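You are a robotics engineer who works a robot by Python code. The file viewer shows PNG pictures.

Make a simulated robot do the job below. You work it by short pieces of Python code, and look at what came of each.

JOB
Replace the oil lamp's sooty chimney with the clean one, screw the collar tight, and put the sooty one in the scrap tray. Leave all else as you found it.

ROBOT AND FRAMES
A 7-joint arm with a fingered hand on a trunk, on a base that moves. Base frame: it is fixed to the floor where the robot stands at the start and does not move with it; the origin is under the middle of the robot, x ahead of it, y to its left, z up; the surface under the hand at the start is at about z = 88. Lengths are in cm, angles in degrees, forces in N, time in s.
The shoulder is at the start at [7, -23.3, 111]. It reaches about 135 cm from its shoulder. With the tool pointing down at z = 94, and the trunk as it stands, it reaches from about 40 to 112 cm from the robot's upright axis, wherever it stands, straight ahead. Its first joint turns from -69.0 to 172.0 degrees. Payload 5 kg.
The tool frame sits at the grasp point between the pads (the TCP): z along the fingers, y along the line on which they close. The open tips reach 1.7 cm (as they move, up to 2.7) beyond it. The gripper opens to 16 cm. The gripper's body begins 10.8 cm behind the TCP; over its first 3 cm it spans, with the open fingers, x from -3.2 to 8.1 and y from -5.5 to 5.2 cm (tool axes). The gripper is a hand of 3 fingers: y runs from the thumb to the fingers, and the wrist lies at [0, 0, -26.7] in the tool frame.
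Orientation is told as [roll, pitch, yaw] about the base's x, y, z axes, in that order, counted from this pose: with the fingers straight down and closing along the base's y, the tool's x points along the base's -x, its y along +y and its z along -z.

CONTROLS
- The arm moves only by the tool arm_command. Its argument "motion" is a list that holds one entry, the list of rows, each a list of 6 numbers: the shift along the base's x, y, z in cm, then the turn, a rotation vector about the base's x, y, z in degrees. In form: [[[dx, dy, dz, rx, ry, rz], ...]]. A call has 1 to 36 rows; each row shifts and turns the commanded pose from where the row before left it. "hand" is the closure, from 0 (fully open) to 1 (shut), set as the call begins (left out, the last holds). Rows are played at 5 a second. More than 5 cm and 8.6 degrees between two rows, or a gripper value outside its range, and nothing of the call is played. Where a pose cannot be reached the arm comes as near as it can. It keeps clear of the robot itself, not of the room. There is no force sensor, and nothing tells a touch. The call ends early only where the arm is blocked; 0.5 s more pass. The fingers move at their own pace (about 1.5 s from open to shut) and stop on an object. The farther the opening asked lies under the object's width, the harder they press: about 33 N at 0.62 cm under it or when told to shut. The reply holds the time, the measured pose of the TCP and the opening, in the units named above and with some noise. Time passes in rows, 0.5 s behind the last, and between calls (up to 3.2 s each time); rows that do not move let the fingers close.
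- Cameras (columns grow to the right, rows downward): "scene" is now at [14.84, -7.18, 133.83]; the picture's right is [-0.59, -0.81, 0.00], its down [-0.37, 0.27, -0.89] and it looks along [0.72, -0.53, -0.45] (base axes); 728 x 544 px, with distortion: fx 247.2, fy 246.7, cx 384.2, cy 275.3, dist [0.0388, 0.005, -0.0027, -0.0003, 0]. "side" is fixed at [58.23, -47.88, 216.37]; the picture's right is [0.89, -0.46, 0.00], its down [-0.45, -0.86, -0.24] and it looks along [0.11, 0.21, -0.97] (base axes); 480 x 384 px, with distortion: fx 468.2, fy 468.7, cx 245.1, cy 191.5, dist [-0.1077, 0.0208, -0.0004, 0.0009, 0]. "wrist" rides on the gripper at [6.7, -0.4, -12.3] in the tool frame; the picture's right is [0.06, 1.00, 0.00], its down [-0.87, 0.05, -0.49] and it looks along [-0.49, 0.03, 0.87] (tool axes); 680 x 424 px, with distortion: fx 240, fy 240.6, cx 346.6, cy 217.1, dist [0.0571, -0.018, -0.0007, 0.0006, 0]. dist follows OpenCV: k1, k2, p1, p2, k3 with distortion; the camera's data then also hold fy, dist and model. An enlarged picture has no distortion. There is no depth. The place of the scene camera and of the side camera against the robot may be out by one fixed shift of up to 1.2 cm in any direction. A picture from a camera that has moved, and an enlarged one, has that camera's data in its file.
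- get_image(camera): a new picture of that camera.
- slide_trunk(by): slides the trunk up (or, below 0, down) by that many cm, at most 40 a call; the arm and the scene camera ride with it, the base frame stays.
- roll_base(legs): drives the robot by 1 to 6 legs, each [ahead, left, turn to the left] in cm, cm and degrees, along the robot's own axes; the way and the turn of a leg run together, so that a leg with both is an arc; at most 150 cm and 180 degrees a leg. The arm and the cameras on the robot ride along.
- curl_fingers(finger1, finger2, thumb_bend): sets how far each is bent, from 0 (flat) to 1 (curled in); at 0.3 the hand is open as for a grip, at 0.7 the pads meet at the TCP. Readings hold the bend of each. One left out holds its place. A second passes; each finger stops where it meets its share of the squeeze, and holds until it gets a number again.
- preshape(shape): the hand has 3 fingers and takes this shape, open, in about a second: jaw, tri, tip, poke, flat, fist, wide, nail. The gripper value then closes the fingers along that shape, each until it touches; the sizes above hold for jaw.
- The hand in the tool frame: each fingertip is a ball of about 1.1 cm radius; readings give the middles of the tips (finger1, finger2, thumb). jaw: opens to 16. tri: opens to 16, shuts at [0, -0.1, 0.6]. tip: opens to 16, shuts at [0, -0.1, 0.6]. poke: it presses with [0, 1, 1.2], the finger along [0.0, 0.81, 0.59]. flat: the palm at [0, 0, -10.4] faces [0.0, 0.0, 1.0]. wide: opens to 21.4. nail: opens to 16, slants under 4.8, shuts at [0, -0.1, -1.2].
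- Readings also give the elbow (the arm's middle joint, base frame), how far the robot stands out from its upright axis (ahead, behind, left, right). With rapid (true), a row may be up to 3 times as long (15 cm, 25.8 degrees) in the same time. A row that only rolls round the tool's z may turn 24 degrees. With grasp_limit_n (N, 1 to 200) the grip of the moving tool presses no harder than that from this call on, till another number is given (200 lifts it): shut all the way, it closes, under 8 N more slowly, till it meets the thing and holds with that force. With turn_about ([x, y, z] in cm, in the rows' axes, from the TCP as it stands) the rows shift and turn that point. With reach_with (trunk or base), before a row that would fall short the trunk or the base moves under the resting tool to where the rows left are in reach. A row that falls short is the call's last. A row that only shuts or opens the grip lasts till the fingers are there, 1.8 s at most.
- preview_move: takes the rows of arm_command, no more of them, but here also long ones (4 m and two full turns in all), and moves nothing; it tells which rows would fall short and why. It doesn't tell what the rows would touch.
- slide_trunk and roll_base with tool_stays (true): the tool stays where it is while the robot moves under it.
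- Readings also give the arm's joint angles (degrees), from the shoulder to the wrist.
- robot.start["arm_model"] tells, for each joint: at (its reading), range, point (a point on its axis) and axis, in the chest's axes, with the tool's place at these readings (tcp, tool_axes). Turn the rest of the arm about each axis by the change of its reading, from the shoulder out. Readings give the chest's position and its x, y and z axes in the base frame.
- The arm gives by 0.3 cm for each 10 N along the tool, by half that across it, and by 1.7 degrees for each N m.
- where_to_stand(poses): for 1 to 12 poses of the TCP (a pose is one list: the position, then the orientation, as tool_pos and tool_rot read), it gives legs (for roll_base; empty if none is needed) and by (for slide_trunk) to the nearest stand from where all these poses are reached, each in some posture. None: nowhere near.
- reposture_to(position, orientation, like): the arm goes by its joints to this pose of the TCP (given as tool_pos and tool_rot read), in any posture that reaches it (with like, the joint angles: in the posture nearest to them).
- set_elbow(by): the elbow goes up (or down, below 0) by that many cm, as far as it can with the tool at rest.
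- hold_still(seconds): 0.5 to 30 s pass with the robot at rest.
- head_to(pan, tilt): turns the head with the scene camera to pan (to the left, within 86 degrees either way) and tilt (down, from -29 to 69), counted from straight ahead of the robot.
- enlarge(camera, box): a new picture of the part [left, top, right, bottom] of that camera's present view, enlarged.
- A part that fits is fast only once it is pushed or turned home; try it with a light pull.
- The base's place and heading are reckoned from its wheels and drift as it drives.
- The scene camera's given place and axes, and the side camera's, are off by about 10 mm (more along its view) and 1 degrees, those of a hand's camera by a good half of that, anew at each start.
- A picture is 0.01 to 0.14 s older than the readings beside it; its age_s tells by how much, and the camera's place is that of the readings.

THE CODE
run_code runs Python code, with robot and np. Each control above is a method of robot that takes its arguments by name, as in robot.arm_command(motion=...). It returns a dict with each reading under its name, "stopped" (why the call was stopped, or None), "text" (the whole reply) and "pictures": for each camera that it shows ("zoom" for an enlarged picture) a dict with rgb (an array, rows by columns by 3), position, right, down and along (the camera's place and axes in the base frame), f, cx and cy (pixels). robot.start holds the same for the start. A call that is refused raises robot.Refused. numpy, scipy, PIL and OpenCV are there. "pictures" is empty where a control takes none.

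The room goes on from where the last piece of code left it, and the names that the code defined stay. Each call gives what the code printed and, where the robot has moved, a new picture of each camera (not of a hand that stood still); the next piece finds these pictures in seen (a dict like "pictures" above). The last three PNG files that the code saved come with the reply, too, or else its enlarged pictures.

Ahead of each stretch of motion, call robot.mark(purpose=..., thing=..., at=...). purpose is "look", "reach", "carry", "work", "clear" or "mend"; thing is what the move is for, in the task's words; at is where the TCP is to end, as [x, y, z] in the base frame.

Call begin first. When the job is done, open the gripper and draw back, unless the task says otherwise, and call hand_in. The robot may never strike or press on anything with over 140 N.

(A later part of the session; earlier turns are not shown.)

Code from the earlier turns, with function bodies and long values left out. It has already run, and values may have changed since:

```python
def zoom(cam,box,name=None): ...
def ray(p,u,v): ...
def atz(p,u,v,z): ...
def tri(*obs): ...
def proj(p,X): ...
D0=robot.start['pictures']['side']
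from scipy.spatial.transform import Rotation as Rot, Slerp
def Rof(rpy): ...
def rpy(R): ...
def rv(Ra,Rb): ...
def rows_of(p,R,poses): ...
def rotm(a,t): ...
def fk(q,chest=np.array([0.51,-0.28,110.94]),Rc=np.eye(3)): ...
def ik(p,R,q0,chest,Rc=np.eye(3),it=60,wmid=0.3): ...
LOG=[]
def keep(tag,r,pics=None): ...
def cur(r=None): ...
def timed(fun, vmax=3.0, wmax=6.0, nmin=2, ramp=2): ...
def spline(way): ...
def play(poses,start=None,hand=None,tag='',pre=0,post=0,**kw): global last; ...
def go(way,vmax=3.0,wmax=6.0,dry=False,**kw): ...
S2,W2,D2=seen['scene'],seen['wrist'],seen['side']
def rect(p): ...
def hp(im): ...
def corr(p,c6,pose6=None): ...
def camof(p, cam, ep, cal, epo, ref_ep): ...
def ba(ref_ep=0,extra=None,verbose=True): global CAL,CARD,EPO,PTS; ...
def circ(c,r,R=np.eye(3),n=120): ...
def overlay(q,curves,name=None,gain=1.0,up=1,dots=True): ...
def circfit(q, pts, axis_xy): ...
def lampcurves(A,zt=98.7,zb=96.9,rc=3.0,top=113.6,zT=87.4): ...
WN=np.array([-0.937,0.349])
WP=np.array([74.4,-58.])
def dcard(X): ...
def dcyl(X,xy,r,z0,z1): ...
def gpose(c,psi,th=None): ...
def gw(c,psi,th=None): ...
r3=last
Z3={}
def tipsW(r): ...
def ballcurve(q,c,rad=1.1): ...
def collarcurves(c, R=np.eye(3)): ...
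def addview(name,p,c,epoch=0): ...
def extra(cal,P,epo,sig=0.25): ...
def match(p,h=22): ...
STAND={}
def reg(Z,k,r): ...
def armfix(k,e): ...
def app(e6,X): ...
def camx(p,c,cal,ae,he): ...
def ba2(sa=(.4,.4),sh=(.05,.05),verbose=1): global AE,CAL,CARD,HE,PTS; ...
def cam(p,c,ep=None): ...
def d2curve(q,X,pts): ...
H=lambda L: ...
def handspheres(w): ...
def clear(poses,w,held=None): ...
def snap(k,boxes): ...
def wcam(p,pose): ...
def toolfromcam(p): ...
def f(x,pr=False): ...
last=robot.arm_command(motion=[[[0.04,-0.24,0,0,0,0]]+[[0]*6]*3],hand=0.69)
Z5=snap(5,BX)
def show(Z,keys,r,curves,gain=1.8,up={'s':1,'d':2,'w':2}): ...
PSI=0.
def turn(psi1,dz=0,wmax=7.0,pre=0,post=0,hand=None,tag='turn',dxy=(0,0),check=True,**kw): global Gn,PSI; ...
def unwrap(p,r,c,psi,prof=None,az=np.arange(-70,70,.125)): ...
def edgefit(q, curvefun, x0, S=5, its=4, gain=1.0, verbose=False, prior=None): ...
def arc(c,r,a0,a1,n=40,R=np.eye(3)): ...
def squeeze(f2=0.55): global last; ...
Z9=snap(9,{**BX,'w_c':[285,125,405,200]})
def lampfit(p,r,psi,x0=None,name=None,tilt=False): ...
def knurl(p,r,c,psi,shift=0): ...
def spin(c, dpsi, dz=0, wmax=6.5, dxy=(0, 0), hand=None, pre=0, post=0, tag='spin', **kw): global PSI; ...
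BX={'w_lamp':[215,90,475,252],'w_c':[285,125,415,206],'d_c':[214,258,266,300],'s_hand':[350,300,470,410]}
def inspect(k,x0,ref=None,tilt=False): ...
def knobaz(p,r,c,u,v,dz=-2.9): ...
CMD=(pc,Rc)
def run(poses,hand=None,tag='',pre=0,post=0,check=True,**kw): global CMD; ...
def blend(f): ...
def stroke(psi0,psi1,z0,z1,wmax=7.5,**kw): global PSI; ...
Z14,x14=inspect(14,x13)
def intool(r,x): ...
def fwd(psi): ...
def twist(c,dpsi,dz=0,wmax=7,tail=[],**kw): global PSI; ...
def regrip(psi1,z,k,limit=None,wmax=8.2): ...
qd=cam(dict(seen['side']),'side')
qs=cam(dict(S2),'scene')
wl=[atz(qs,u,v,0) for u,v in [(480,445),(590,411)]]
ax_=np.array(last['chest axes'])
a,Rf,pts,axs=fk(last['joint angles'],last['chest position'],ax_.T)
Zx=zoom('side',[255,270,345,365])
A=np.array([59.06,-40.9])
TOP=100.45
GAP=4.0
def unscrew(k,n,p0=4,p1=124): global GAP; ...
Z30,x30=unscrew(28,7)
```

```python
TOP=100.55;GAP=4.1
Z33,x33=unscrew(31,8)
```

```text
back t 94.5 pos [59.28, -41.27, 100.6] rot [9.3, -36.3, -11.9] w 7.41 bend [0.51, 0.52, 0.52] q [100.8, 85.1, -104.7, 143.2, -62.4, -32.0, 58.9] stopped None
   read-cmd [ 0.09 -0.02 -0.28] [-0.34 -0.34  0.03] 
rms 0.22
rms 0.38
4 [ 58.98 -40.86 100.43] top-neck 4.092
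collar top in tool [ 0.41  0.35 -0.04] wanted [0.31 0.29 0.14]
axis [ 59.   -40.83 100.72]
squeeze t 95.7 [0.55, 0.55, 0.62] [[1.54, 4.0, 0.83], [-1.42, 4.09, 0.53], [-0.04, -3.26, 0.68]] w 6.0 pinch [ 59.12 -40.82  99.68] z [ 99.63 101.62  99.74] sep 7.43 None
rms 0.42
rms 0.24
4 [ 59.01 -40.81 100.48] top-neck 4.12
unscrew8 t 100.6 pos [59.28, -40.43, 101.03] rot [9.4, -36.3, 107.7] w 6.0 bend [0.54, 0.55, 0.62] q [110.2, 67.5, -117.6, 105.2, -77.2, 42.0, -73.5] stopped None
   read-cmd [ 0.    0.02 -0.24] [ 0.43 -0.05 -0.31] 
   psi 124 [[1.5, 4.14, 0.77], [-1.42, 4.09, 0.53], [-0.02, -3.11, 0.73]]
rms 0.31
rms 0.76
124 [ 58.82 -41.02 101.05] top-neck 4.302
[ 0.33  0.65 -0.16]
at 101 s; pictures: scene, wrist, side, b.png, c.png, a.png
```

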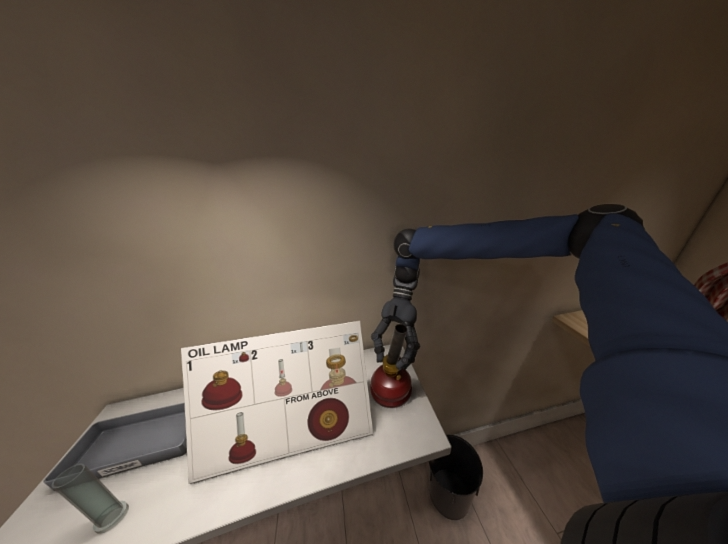

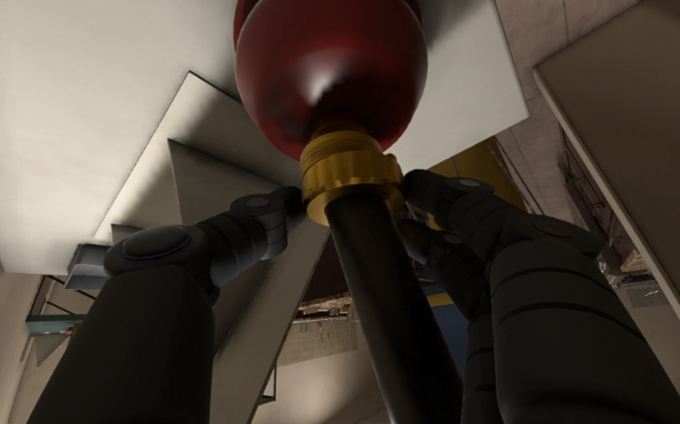

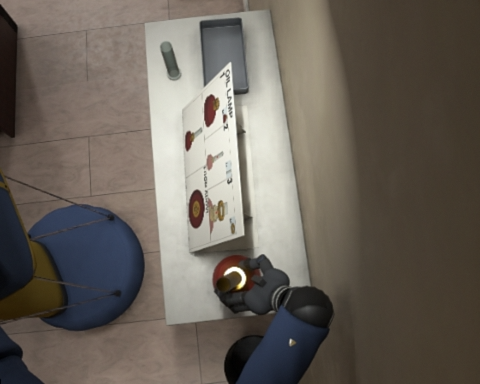

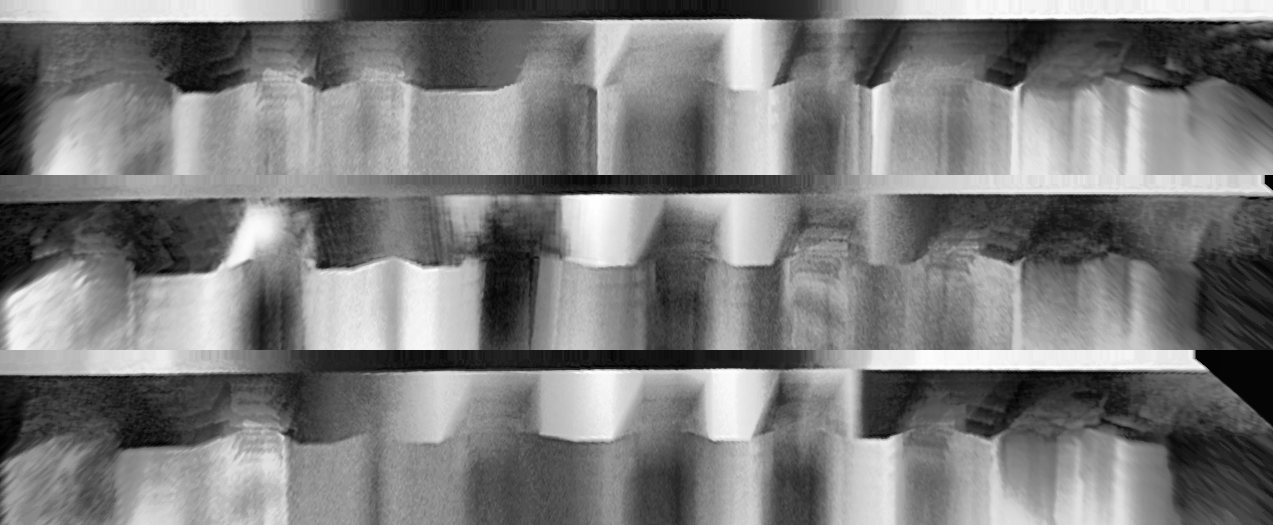

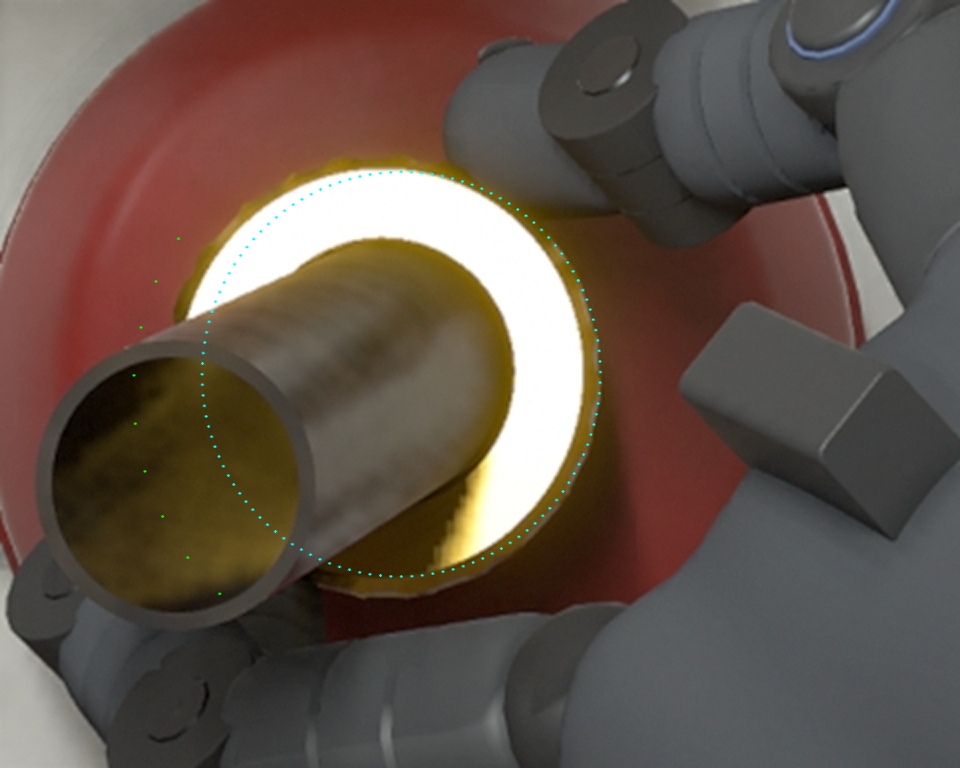

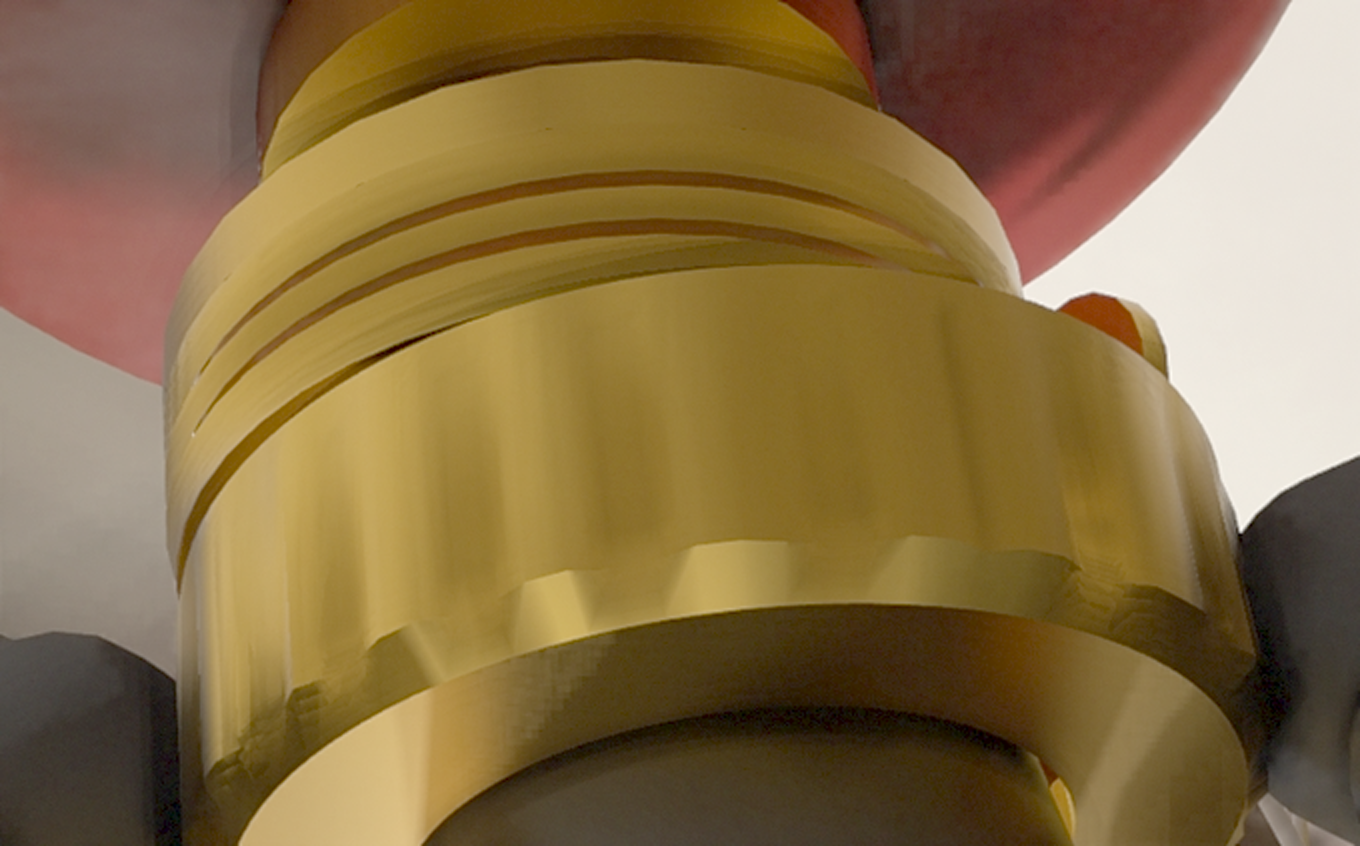

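```python
xc,_=lampfit(Z33['w_lamp'],last,PSI,x33,tilt=True)
qw=wcam(Z33['w_lamp'],cur());m=180+PSI
# the lamp itself from the neck ring and the gallery's lower edge, in the same picture
def lampaxis(qw,psi,x0,name=None):
    m=180+psi
    cf=lambda x:[arc(x[:3],1.84,m-75,m+55,60),arc(x[:3]+[0,0,x[3]],x[4],m-75,m+50,60)]
    x=np.array(x0,float)
    for S in (14,8,4): x=edgefit(qw,cf,x,S=S,its=2,prior=lambda x:[(x[3]-x0[3])*30,(x[4]-x0[4])*30])
    if name: overlay(qw,cf(x),name,1.8,2)
    return x
qw30=wcam(Z30['w_lamp'],cur(STAND[30]['r']))
l30=lampaxis(qw30,124,[59.3,-41.02,96.54,1.15,2.55],'b.png');print('before',l30,x30)
l33=lampaxis(qw,124,[59.2,-41.0,96.5,*l30[3:]],'a.png');print('now',l33,xc)
q=cam(Z33['d_c'],'side');q30=cam(Z30['d_c'],'side')
print('side collar now',atz(q,385/2,370/2,100.9),'before',atz(q30,415/2,355/2,100.4),'chimney top',atz(q,177/2,483/2,113.9),'before',atz(q30,397/2,298/2,113.97))
Z33['s_c']=zoom('scene',[362,310,432,395]);overlay(Z33['s_c'],[],'c.png',1.8,1);
```

```text
rms 0.3
rms 0.4
124 [ 58.82 -41.03 101.09   0.57   0.47] top-neck 4.189
before [ 59.43 -41.24  96.8    1.26   2.42] [ 59.3  -41.02 100.64]
now [ 59.4  -41.12  96.72   1.26   2.42] [ 58.82 -41.03 101.09   0.57   0.47]
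side collar now [ 58.65 -40.89 100.9 ] before [ 59.1  -40.87 100.4 ] chimney top [ 55.81 -41.65 113.9 ] before [ 59.11 -40.92 113.97]
at 101 s; pictures: b.png, a.png, c.png
```

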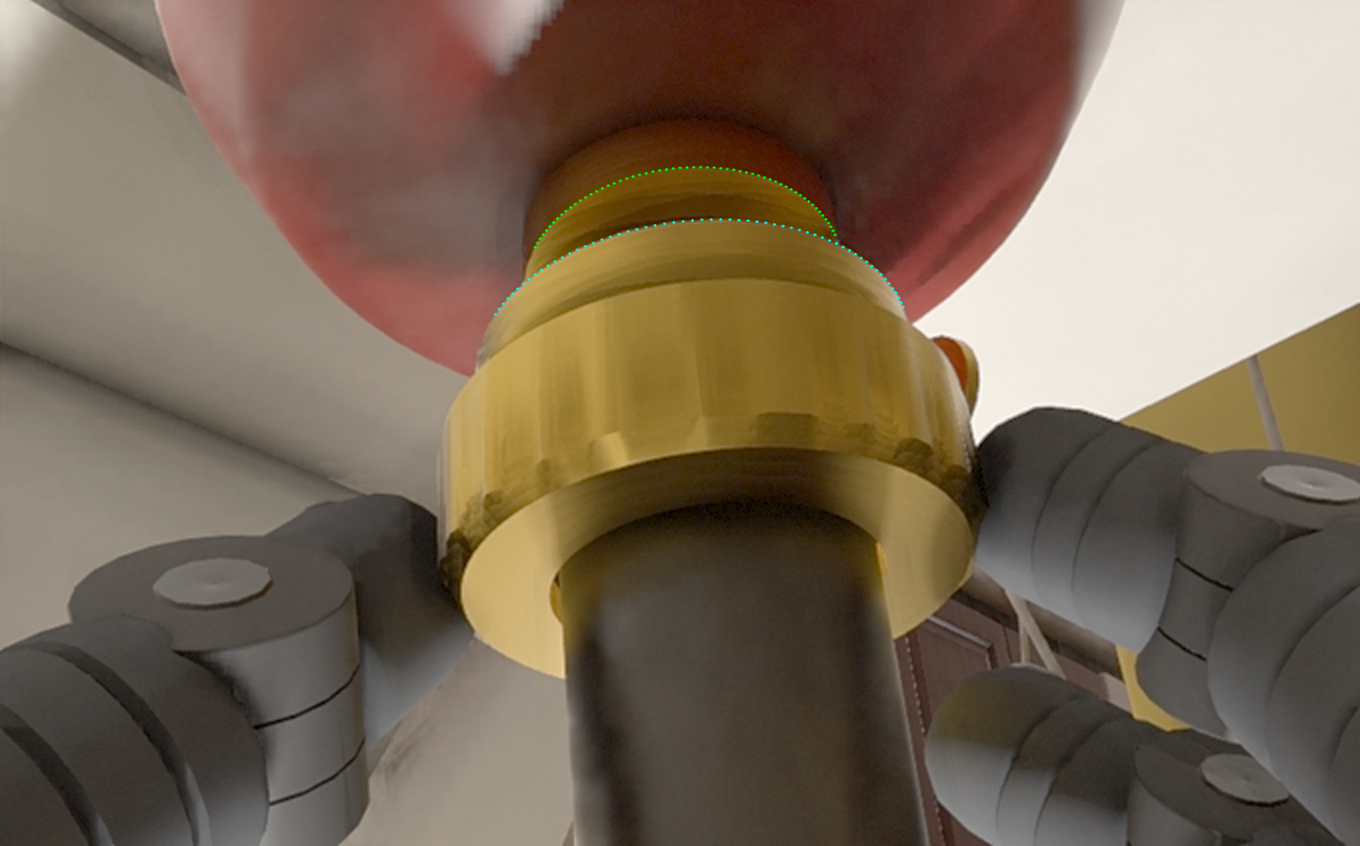

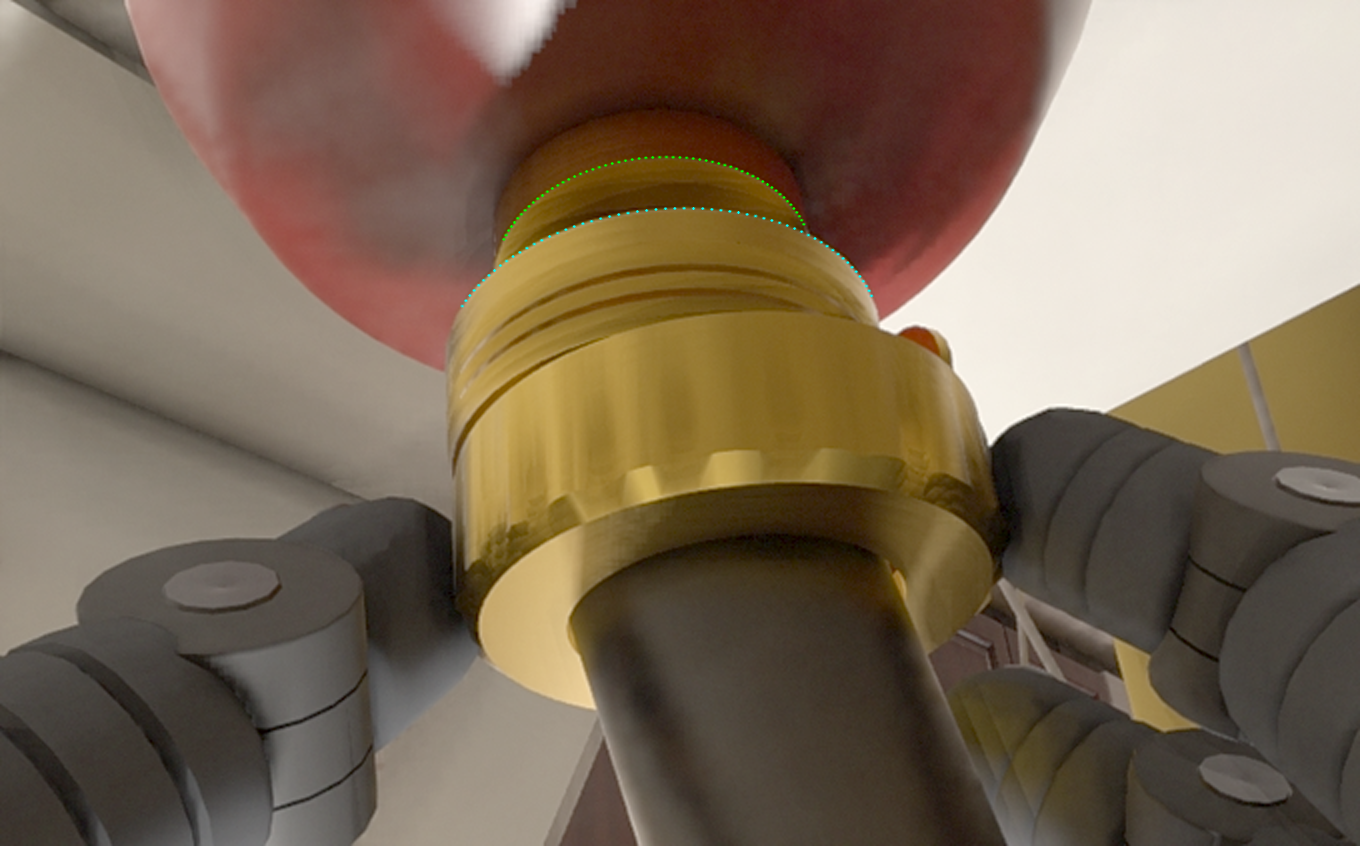

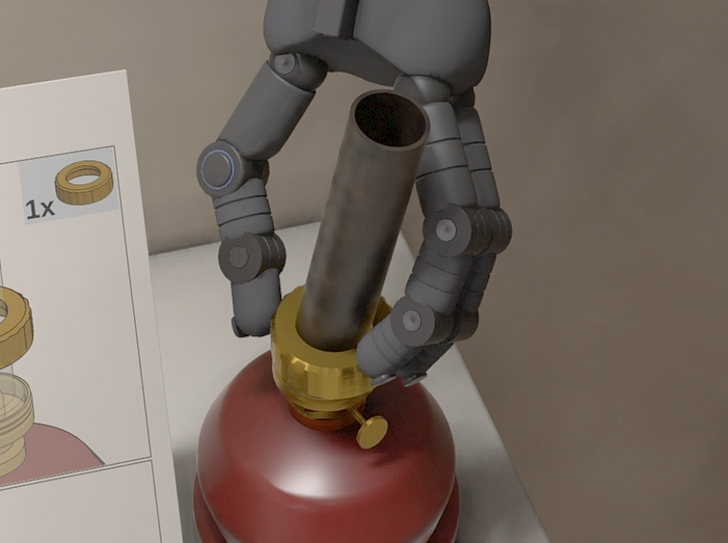

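```python
robot.mark(purpose='mend',thing='sooty chimney',at=list(map(float,CMD[0]+[.45,.06,.3])))
d=np.array([.45,.06,.3])
run([(CMD[0]+d*s,CMD[1]) for s in (.15,.4,.65,.85,1)],tag='centre',check=False);print(last['fingertips'])
Z34=snap(34,{**BX,'s_c':[362,310,432,395]});x34,_=lampfit(Z34['w_lamp'],last,PSI,x33+d,'a.png',tilt=True);print(intool(last,x34))
overlay(Z34['d_c'],[],'b.png',1.3,2);overlay(Z34['s_c'],[],'c.png',1.8,1);
```

```text
centre t 102.0 pos [59.79, -40.36, 101.2] rot [9.4, -36.3, 107.7] w 6.01 bend [0.54, 0.55, 0.63] q [110.2, 67.0, -117.4, 104.7, -77.3, 42.2, -73.6] stopped None
   read-cmd [ 0.06  0.03 -0.37] [ 0.43 -0.05 -0.31] 
[[1.5, 4.14, 0.77], [-1.42, 4.09, 0.53], [-0.01, -3.11, 0.65]]
rms 0.5
rms 0.58
124 [ 59.29 -40.98 101.25   0.74   0.25] top-neck 4.183
[ 0.33  0.71 -0.19]
at 102 s; pictures: scene, wrist, side, a.png, b.png, c.png
```

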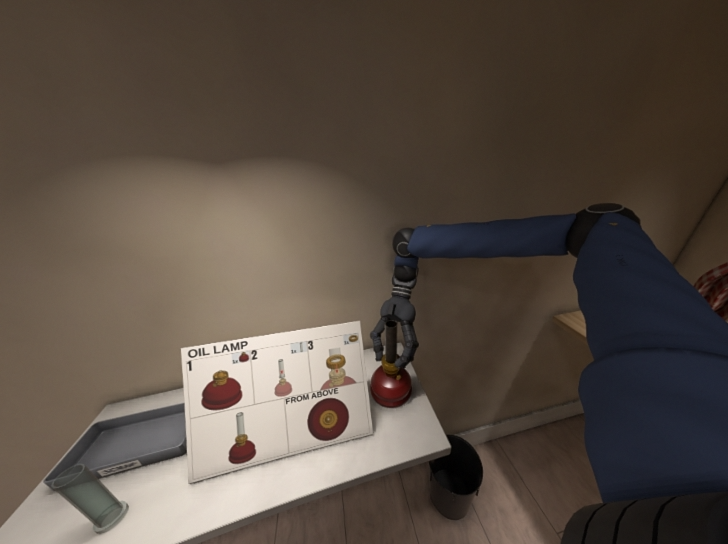

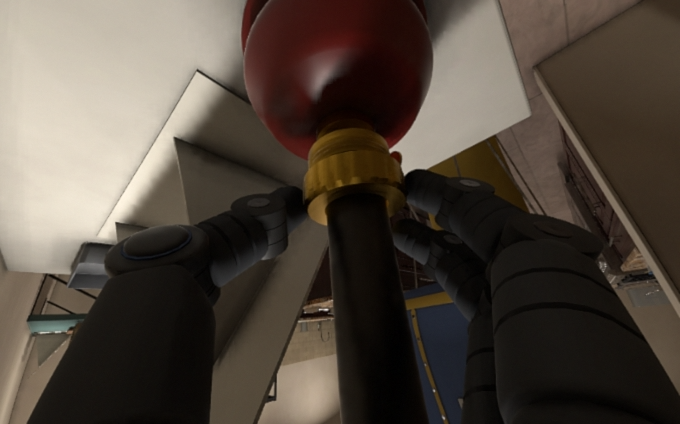

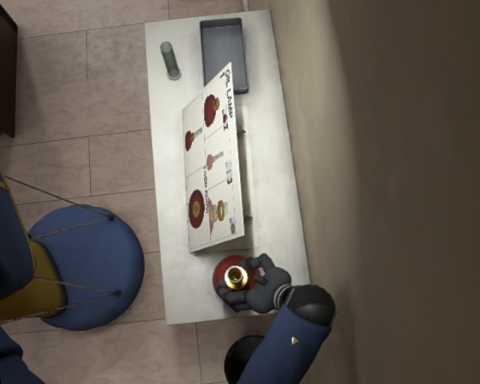

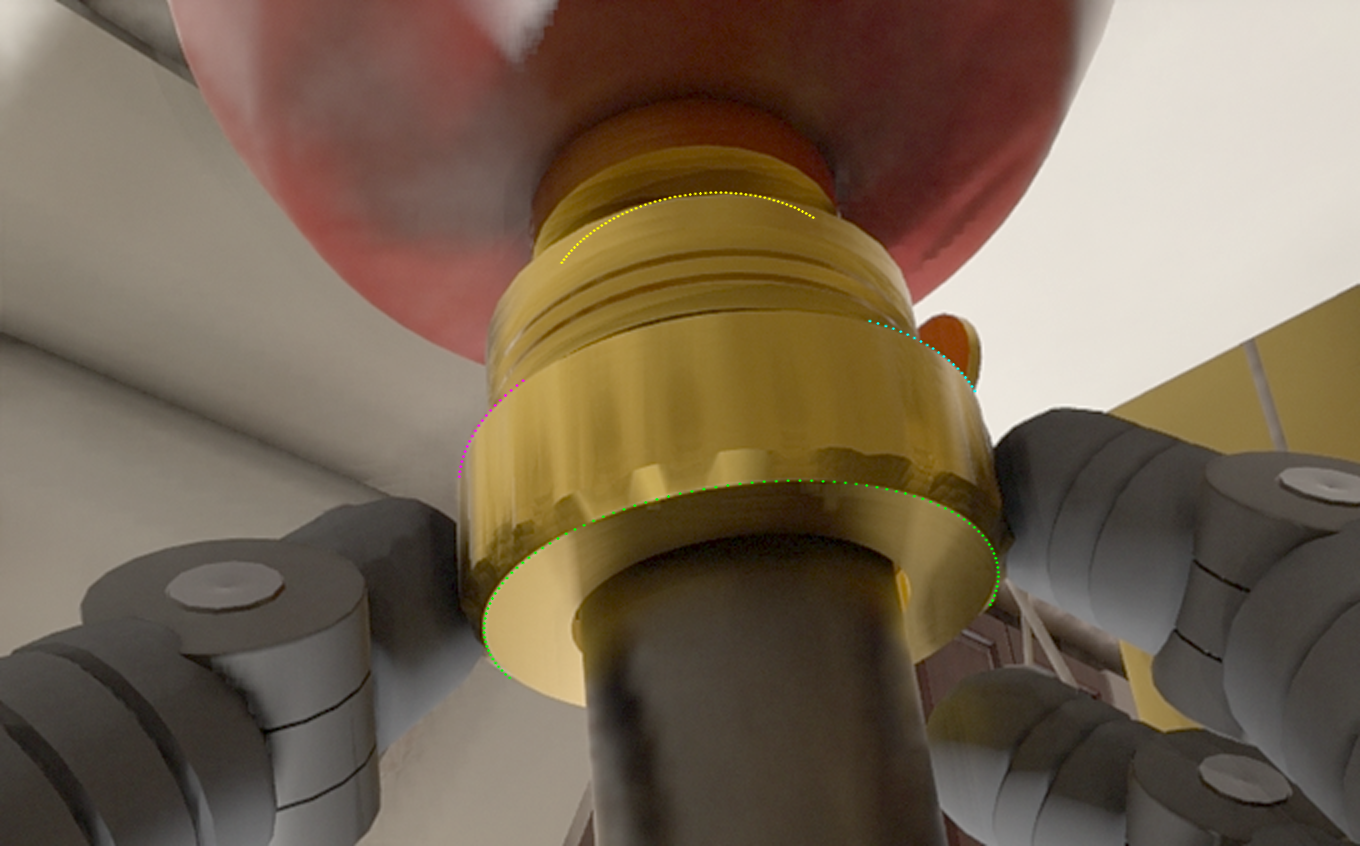

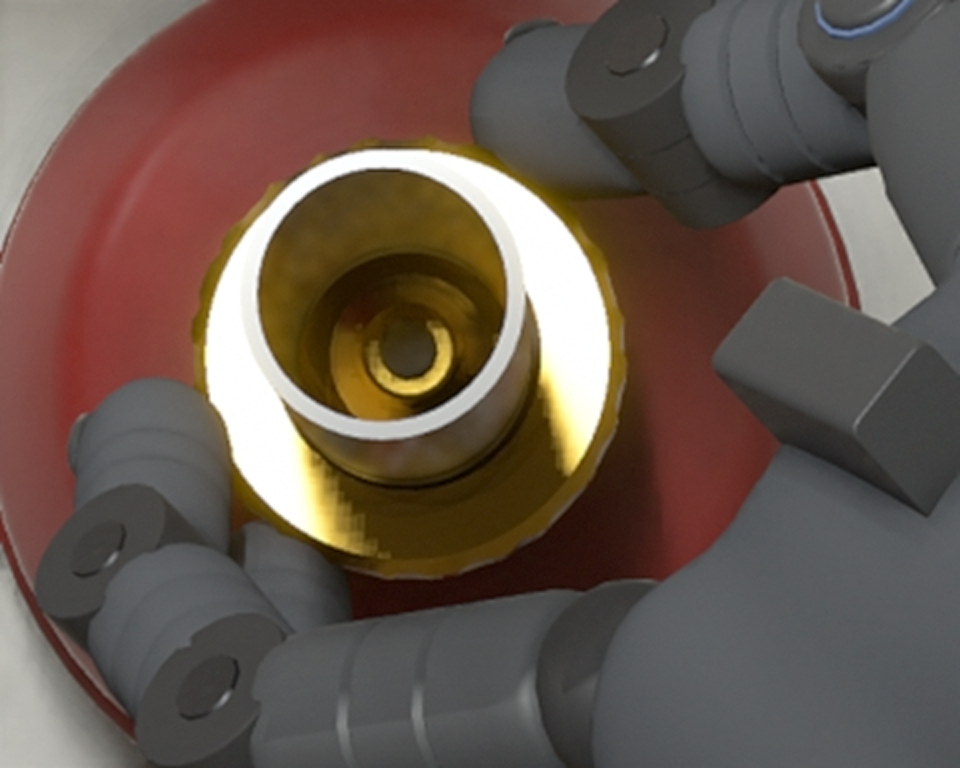

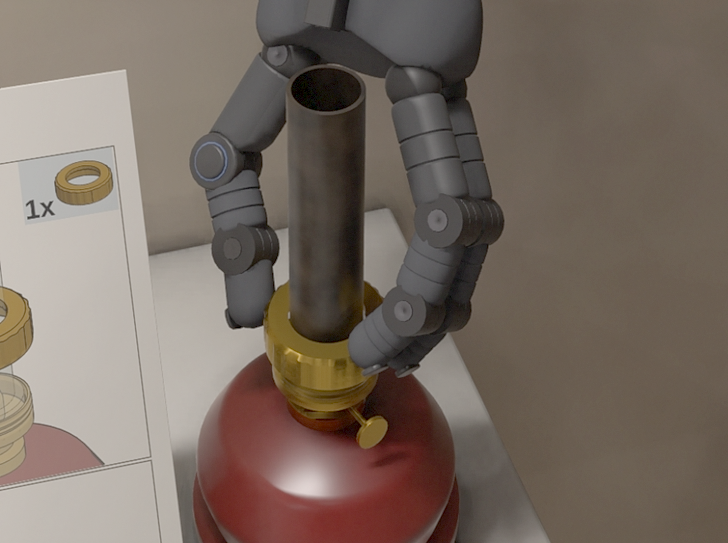

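```python
TCOL=intool(last,x34);print(TCOL)
p,R=CMD;ps=timed(lambda s:(p+np.array([0,0,16.8*s]),R),1.6,6,ramp=4);print(len(ps))
pv=robot.preview_move(motion=[rows_of(p,R,ps)]);print(pv['text'])
if 'every row' in pv['text']:
    robot.mark(purpose='carry',thing='collar',at=list(map(float,ps[-1][0])))
    run(ps,tag='lift collar',check=False);print(last['fingertips'])
    Z35=snap(35,{'w_lamp':[215,50,475,252],'d_c':[205,250,275,306],'s_c':[345,290,445,410]})
    overlay(Z35['w_lamp'],[],'a.png',1.8,2);overlay(Z35['d_c'],[],'b.png',1.3,2);overlay(Z35['s_c'],[],'c.png',1.8,1);
```

```text
[ 0.33  0.71 -0.19]
15
every row is in reach
fingertips at the last pose, as now bent (base frame): [[56.0, -42.8, 117.2], [55.4, -40.5, 119.1], [62.3, -38.8, 117.2]]
lift collar t 105.4 pos [59.82, -40.27, 118.06] rot [9.4, -36.3, 107.7] w 5.98 bend [0.54, 0.55, 0.63] q [137.7, 61.2, -135.6, 104.8, -79.9, 56.6, -72.9] stopped None
   read-cmd [ 0.09  0.12 -0.31] [ 0.43 -0.05 -0.31] 
[[1.48, 4.2, 0.93], [-1.42, 4.09, 0.53], [-0.01, -3.11, 0.65]]
at 105 s; pictures: scene, wrist, side, a.png, b.png, c.png
```

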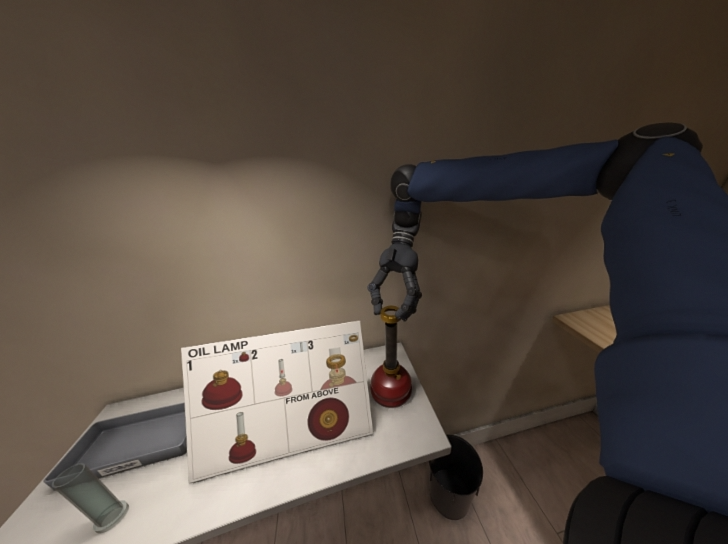

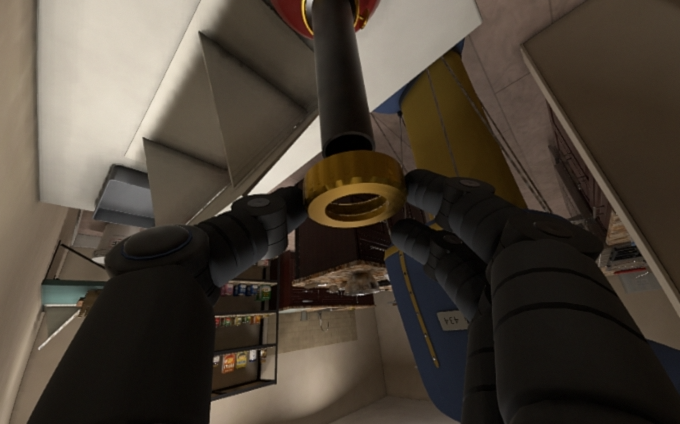

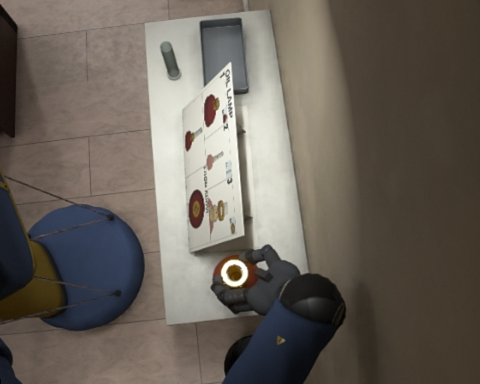

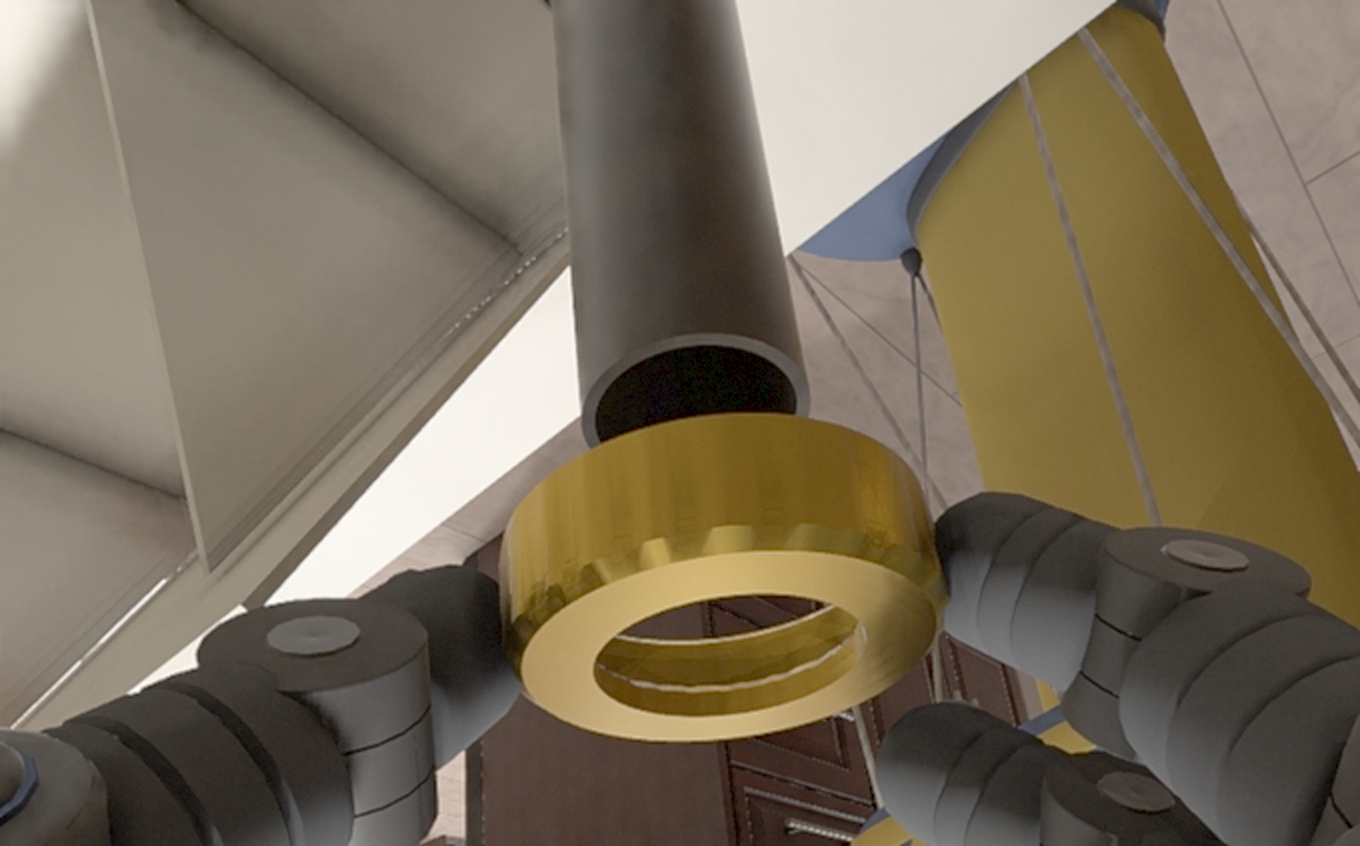

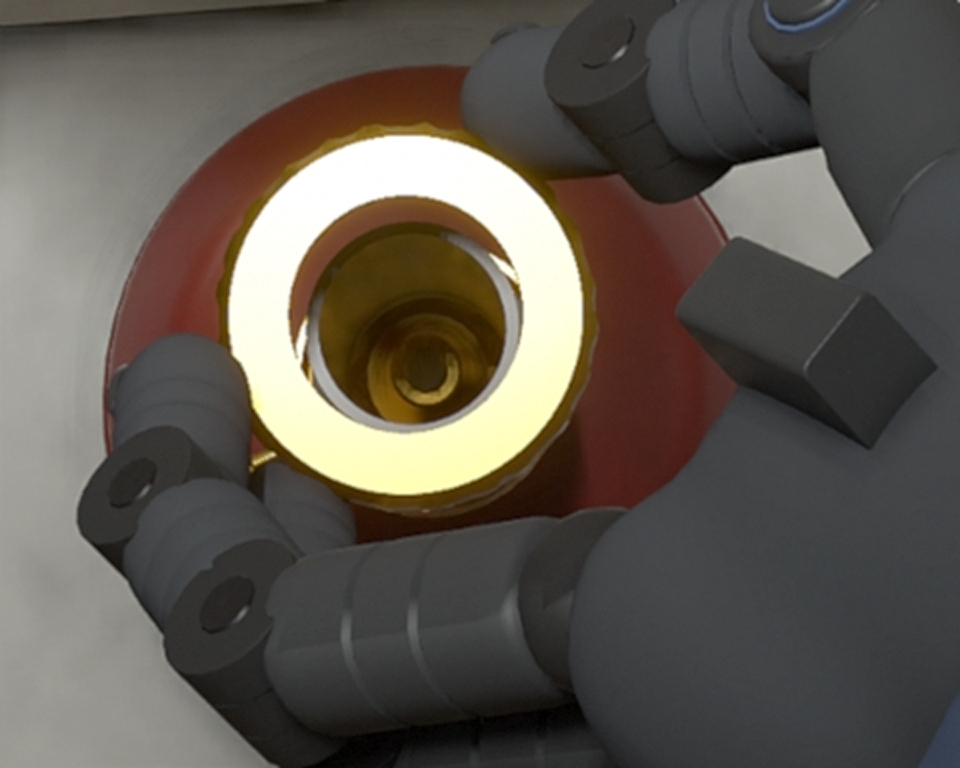

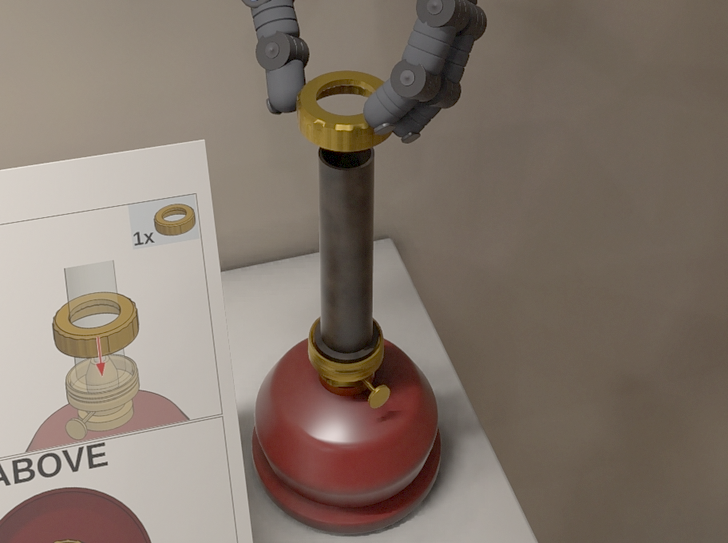

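```python
r35=last;LOG[-1]['pictures']=dict(seen);CMD35=CMD
Z35['s_seat']=zoom('scene',[372,355,412,385]);Z35['s_base']=zoom('scene',[360,365,460,465]);Z35['w_c']=zoom('wrist',[290,120,420,240]);Z35['w_corner']=zoom('wrist',[400,0,520,75]);Z35['d_tab']=zoom('side',[155,245,255,335])
reg(Z35,35,last)
q=wcam(Z35['w_c'],cur())
Rt=lambda x:Rot.from_rotvec([x[3],x[4],0],degrees=True).as_matrix()
m=180+PSI
cf=lambda x:[arc(x[:3],x[5],0,360,120,Rt(x)),arc(x[:3],x[6],0,360,90,Rt(x)),arc(x[:3]-x[7]*Rt(x)[:,2],x[8],m-75,m+60,50,Rt(x))]
x=np.r_[cur()[0]+cur()[1]@TCOL,0,0,2.67,1.76,1.72,2.88]
for S in (14,8,4,3): x=edgefit(q,cf,x,S=S,its=2,prior=lambda x:[(x[5]-2.69)*300,(x[8]-2.88)*100])
print(x,intool(last,x));overlay(q,cf(x),'a.png',1.8,2)
overlay(Z35['s_seat'],[],'b.png',1.8,1)
qs=cam(Z35['s_c'],'scene');qb=cam(Z35['s_base'],'scene')
print('BR corner',tri((qs,389,239),(wcam(Z5['w_lamp'],cur(STAND[5]['r'])),142/2,512/2),(wcam(Z9['w_lamp'],cur(STAND[9]['r'])),156/2,504/2),(wcam(Z14['w_lamp'],cur(STAND[14]['r'])),154/2,522/2),(wcam(Z3['w_lamp'],cur(r3)),337/2,603/2),(cam(D0,'side'),313.5,309)))
A=np.array([59.05,-40.85])
overlay(qb,[circ([*A,88.3],6.55),circ([*A,88.0],6.55)],'c.png',1.6,2);
```

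```text
[ 59.27 -40.82 118.02  -0.14  -0.51   2.69   1.78   1.7    2.88] [ 0.31  0.71 -0.07]
BR corner (array([ 73.87, -56.9 ,  88.04]), array([0.19, 0.11, 0.16, 0.02, 0.15, 0.32]))
at 105 s; pictures: a.png, b.png, c.png
```

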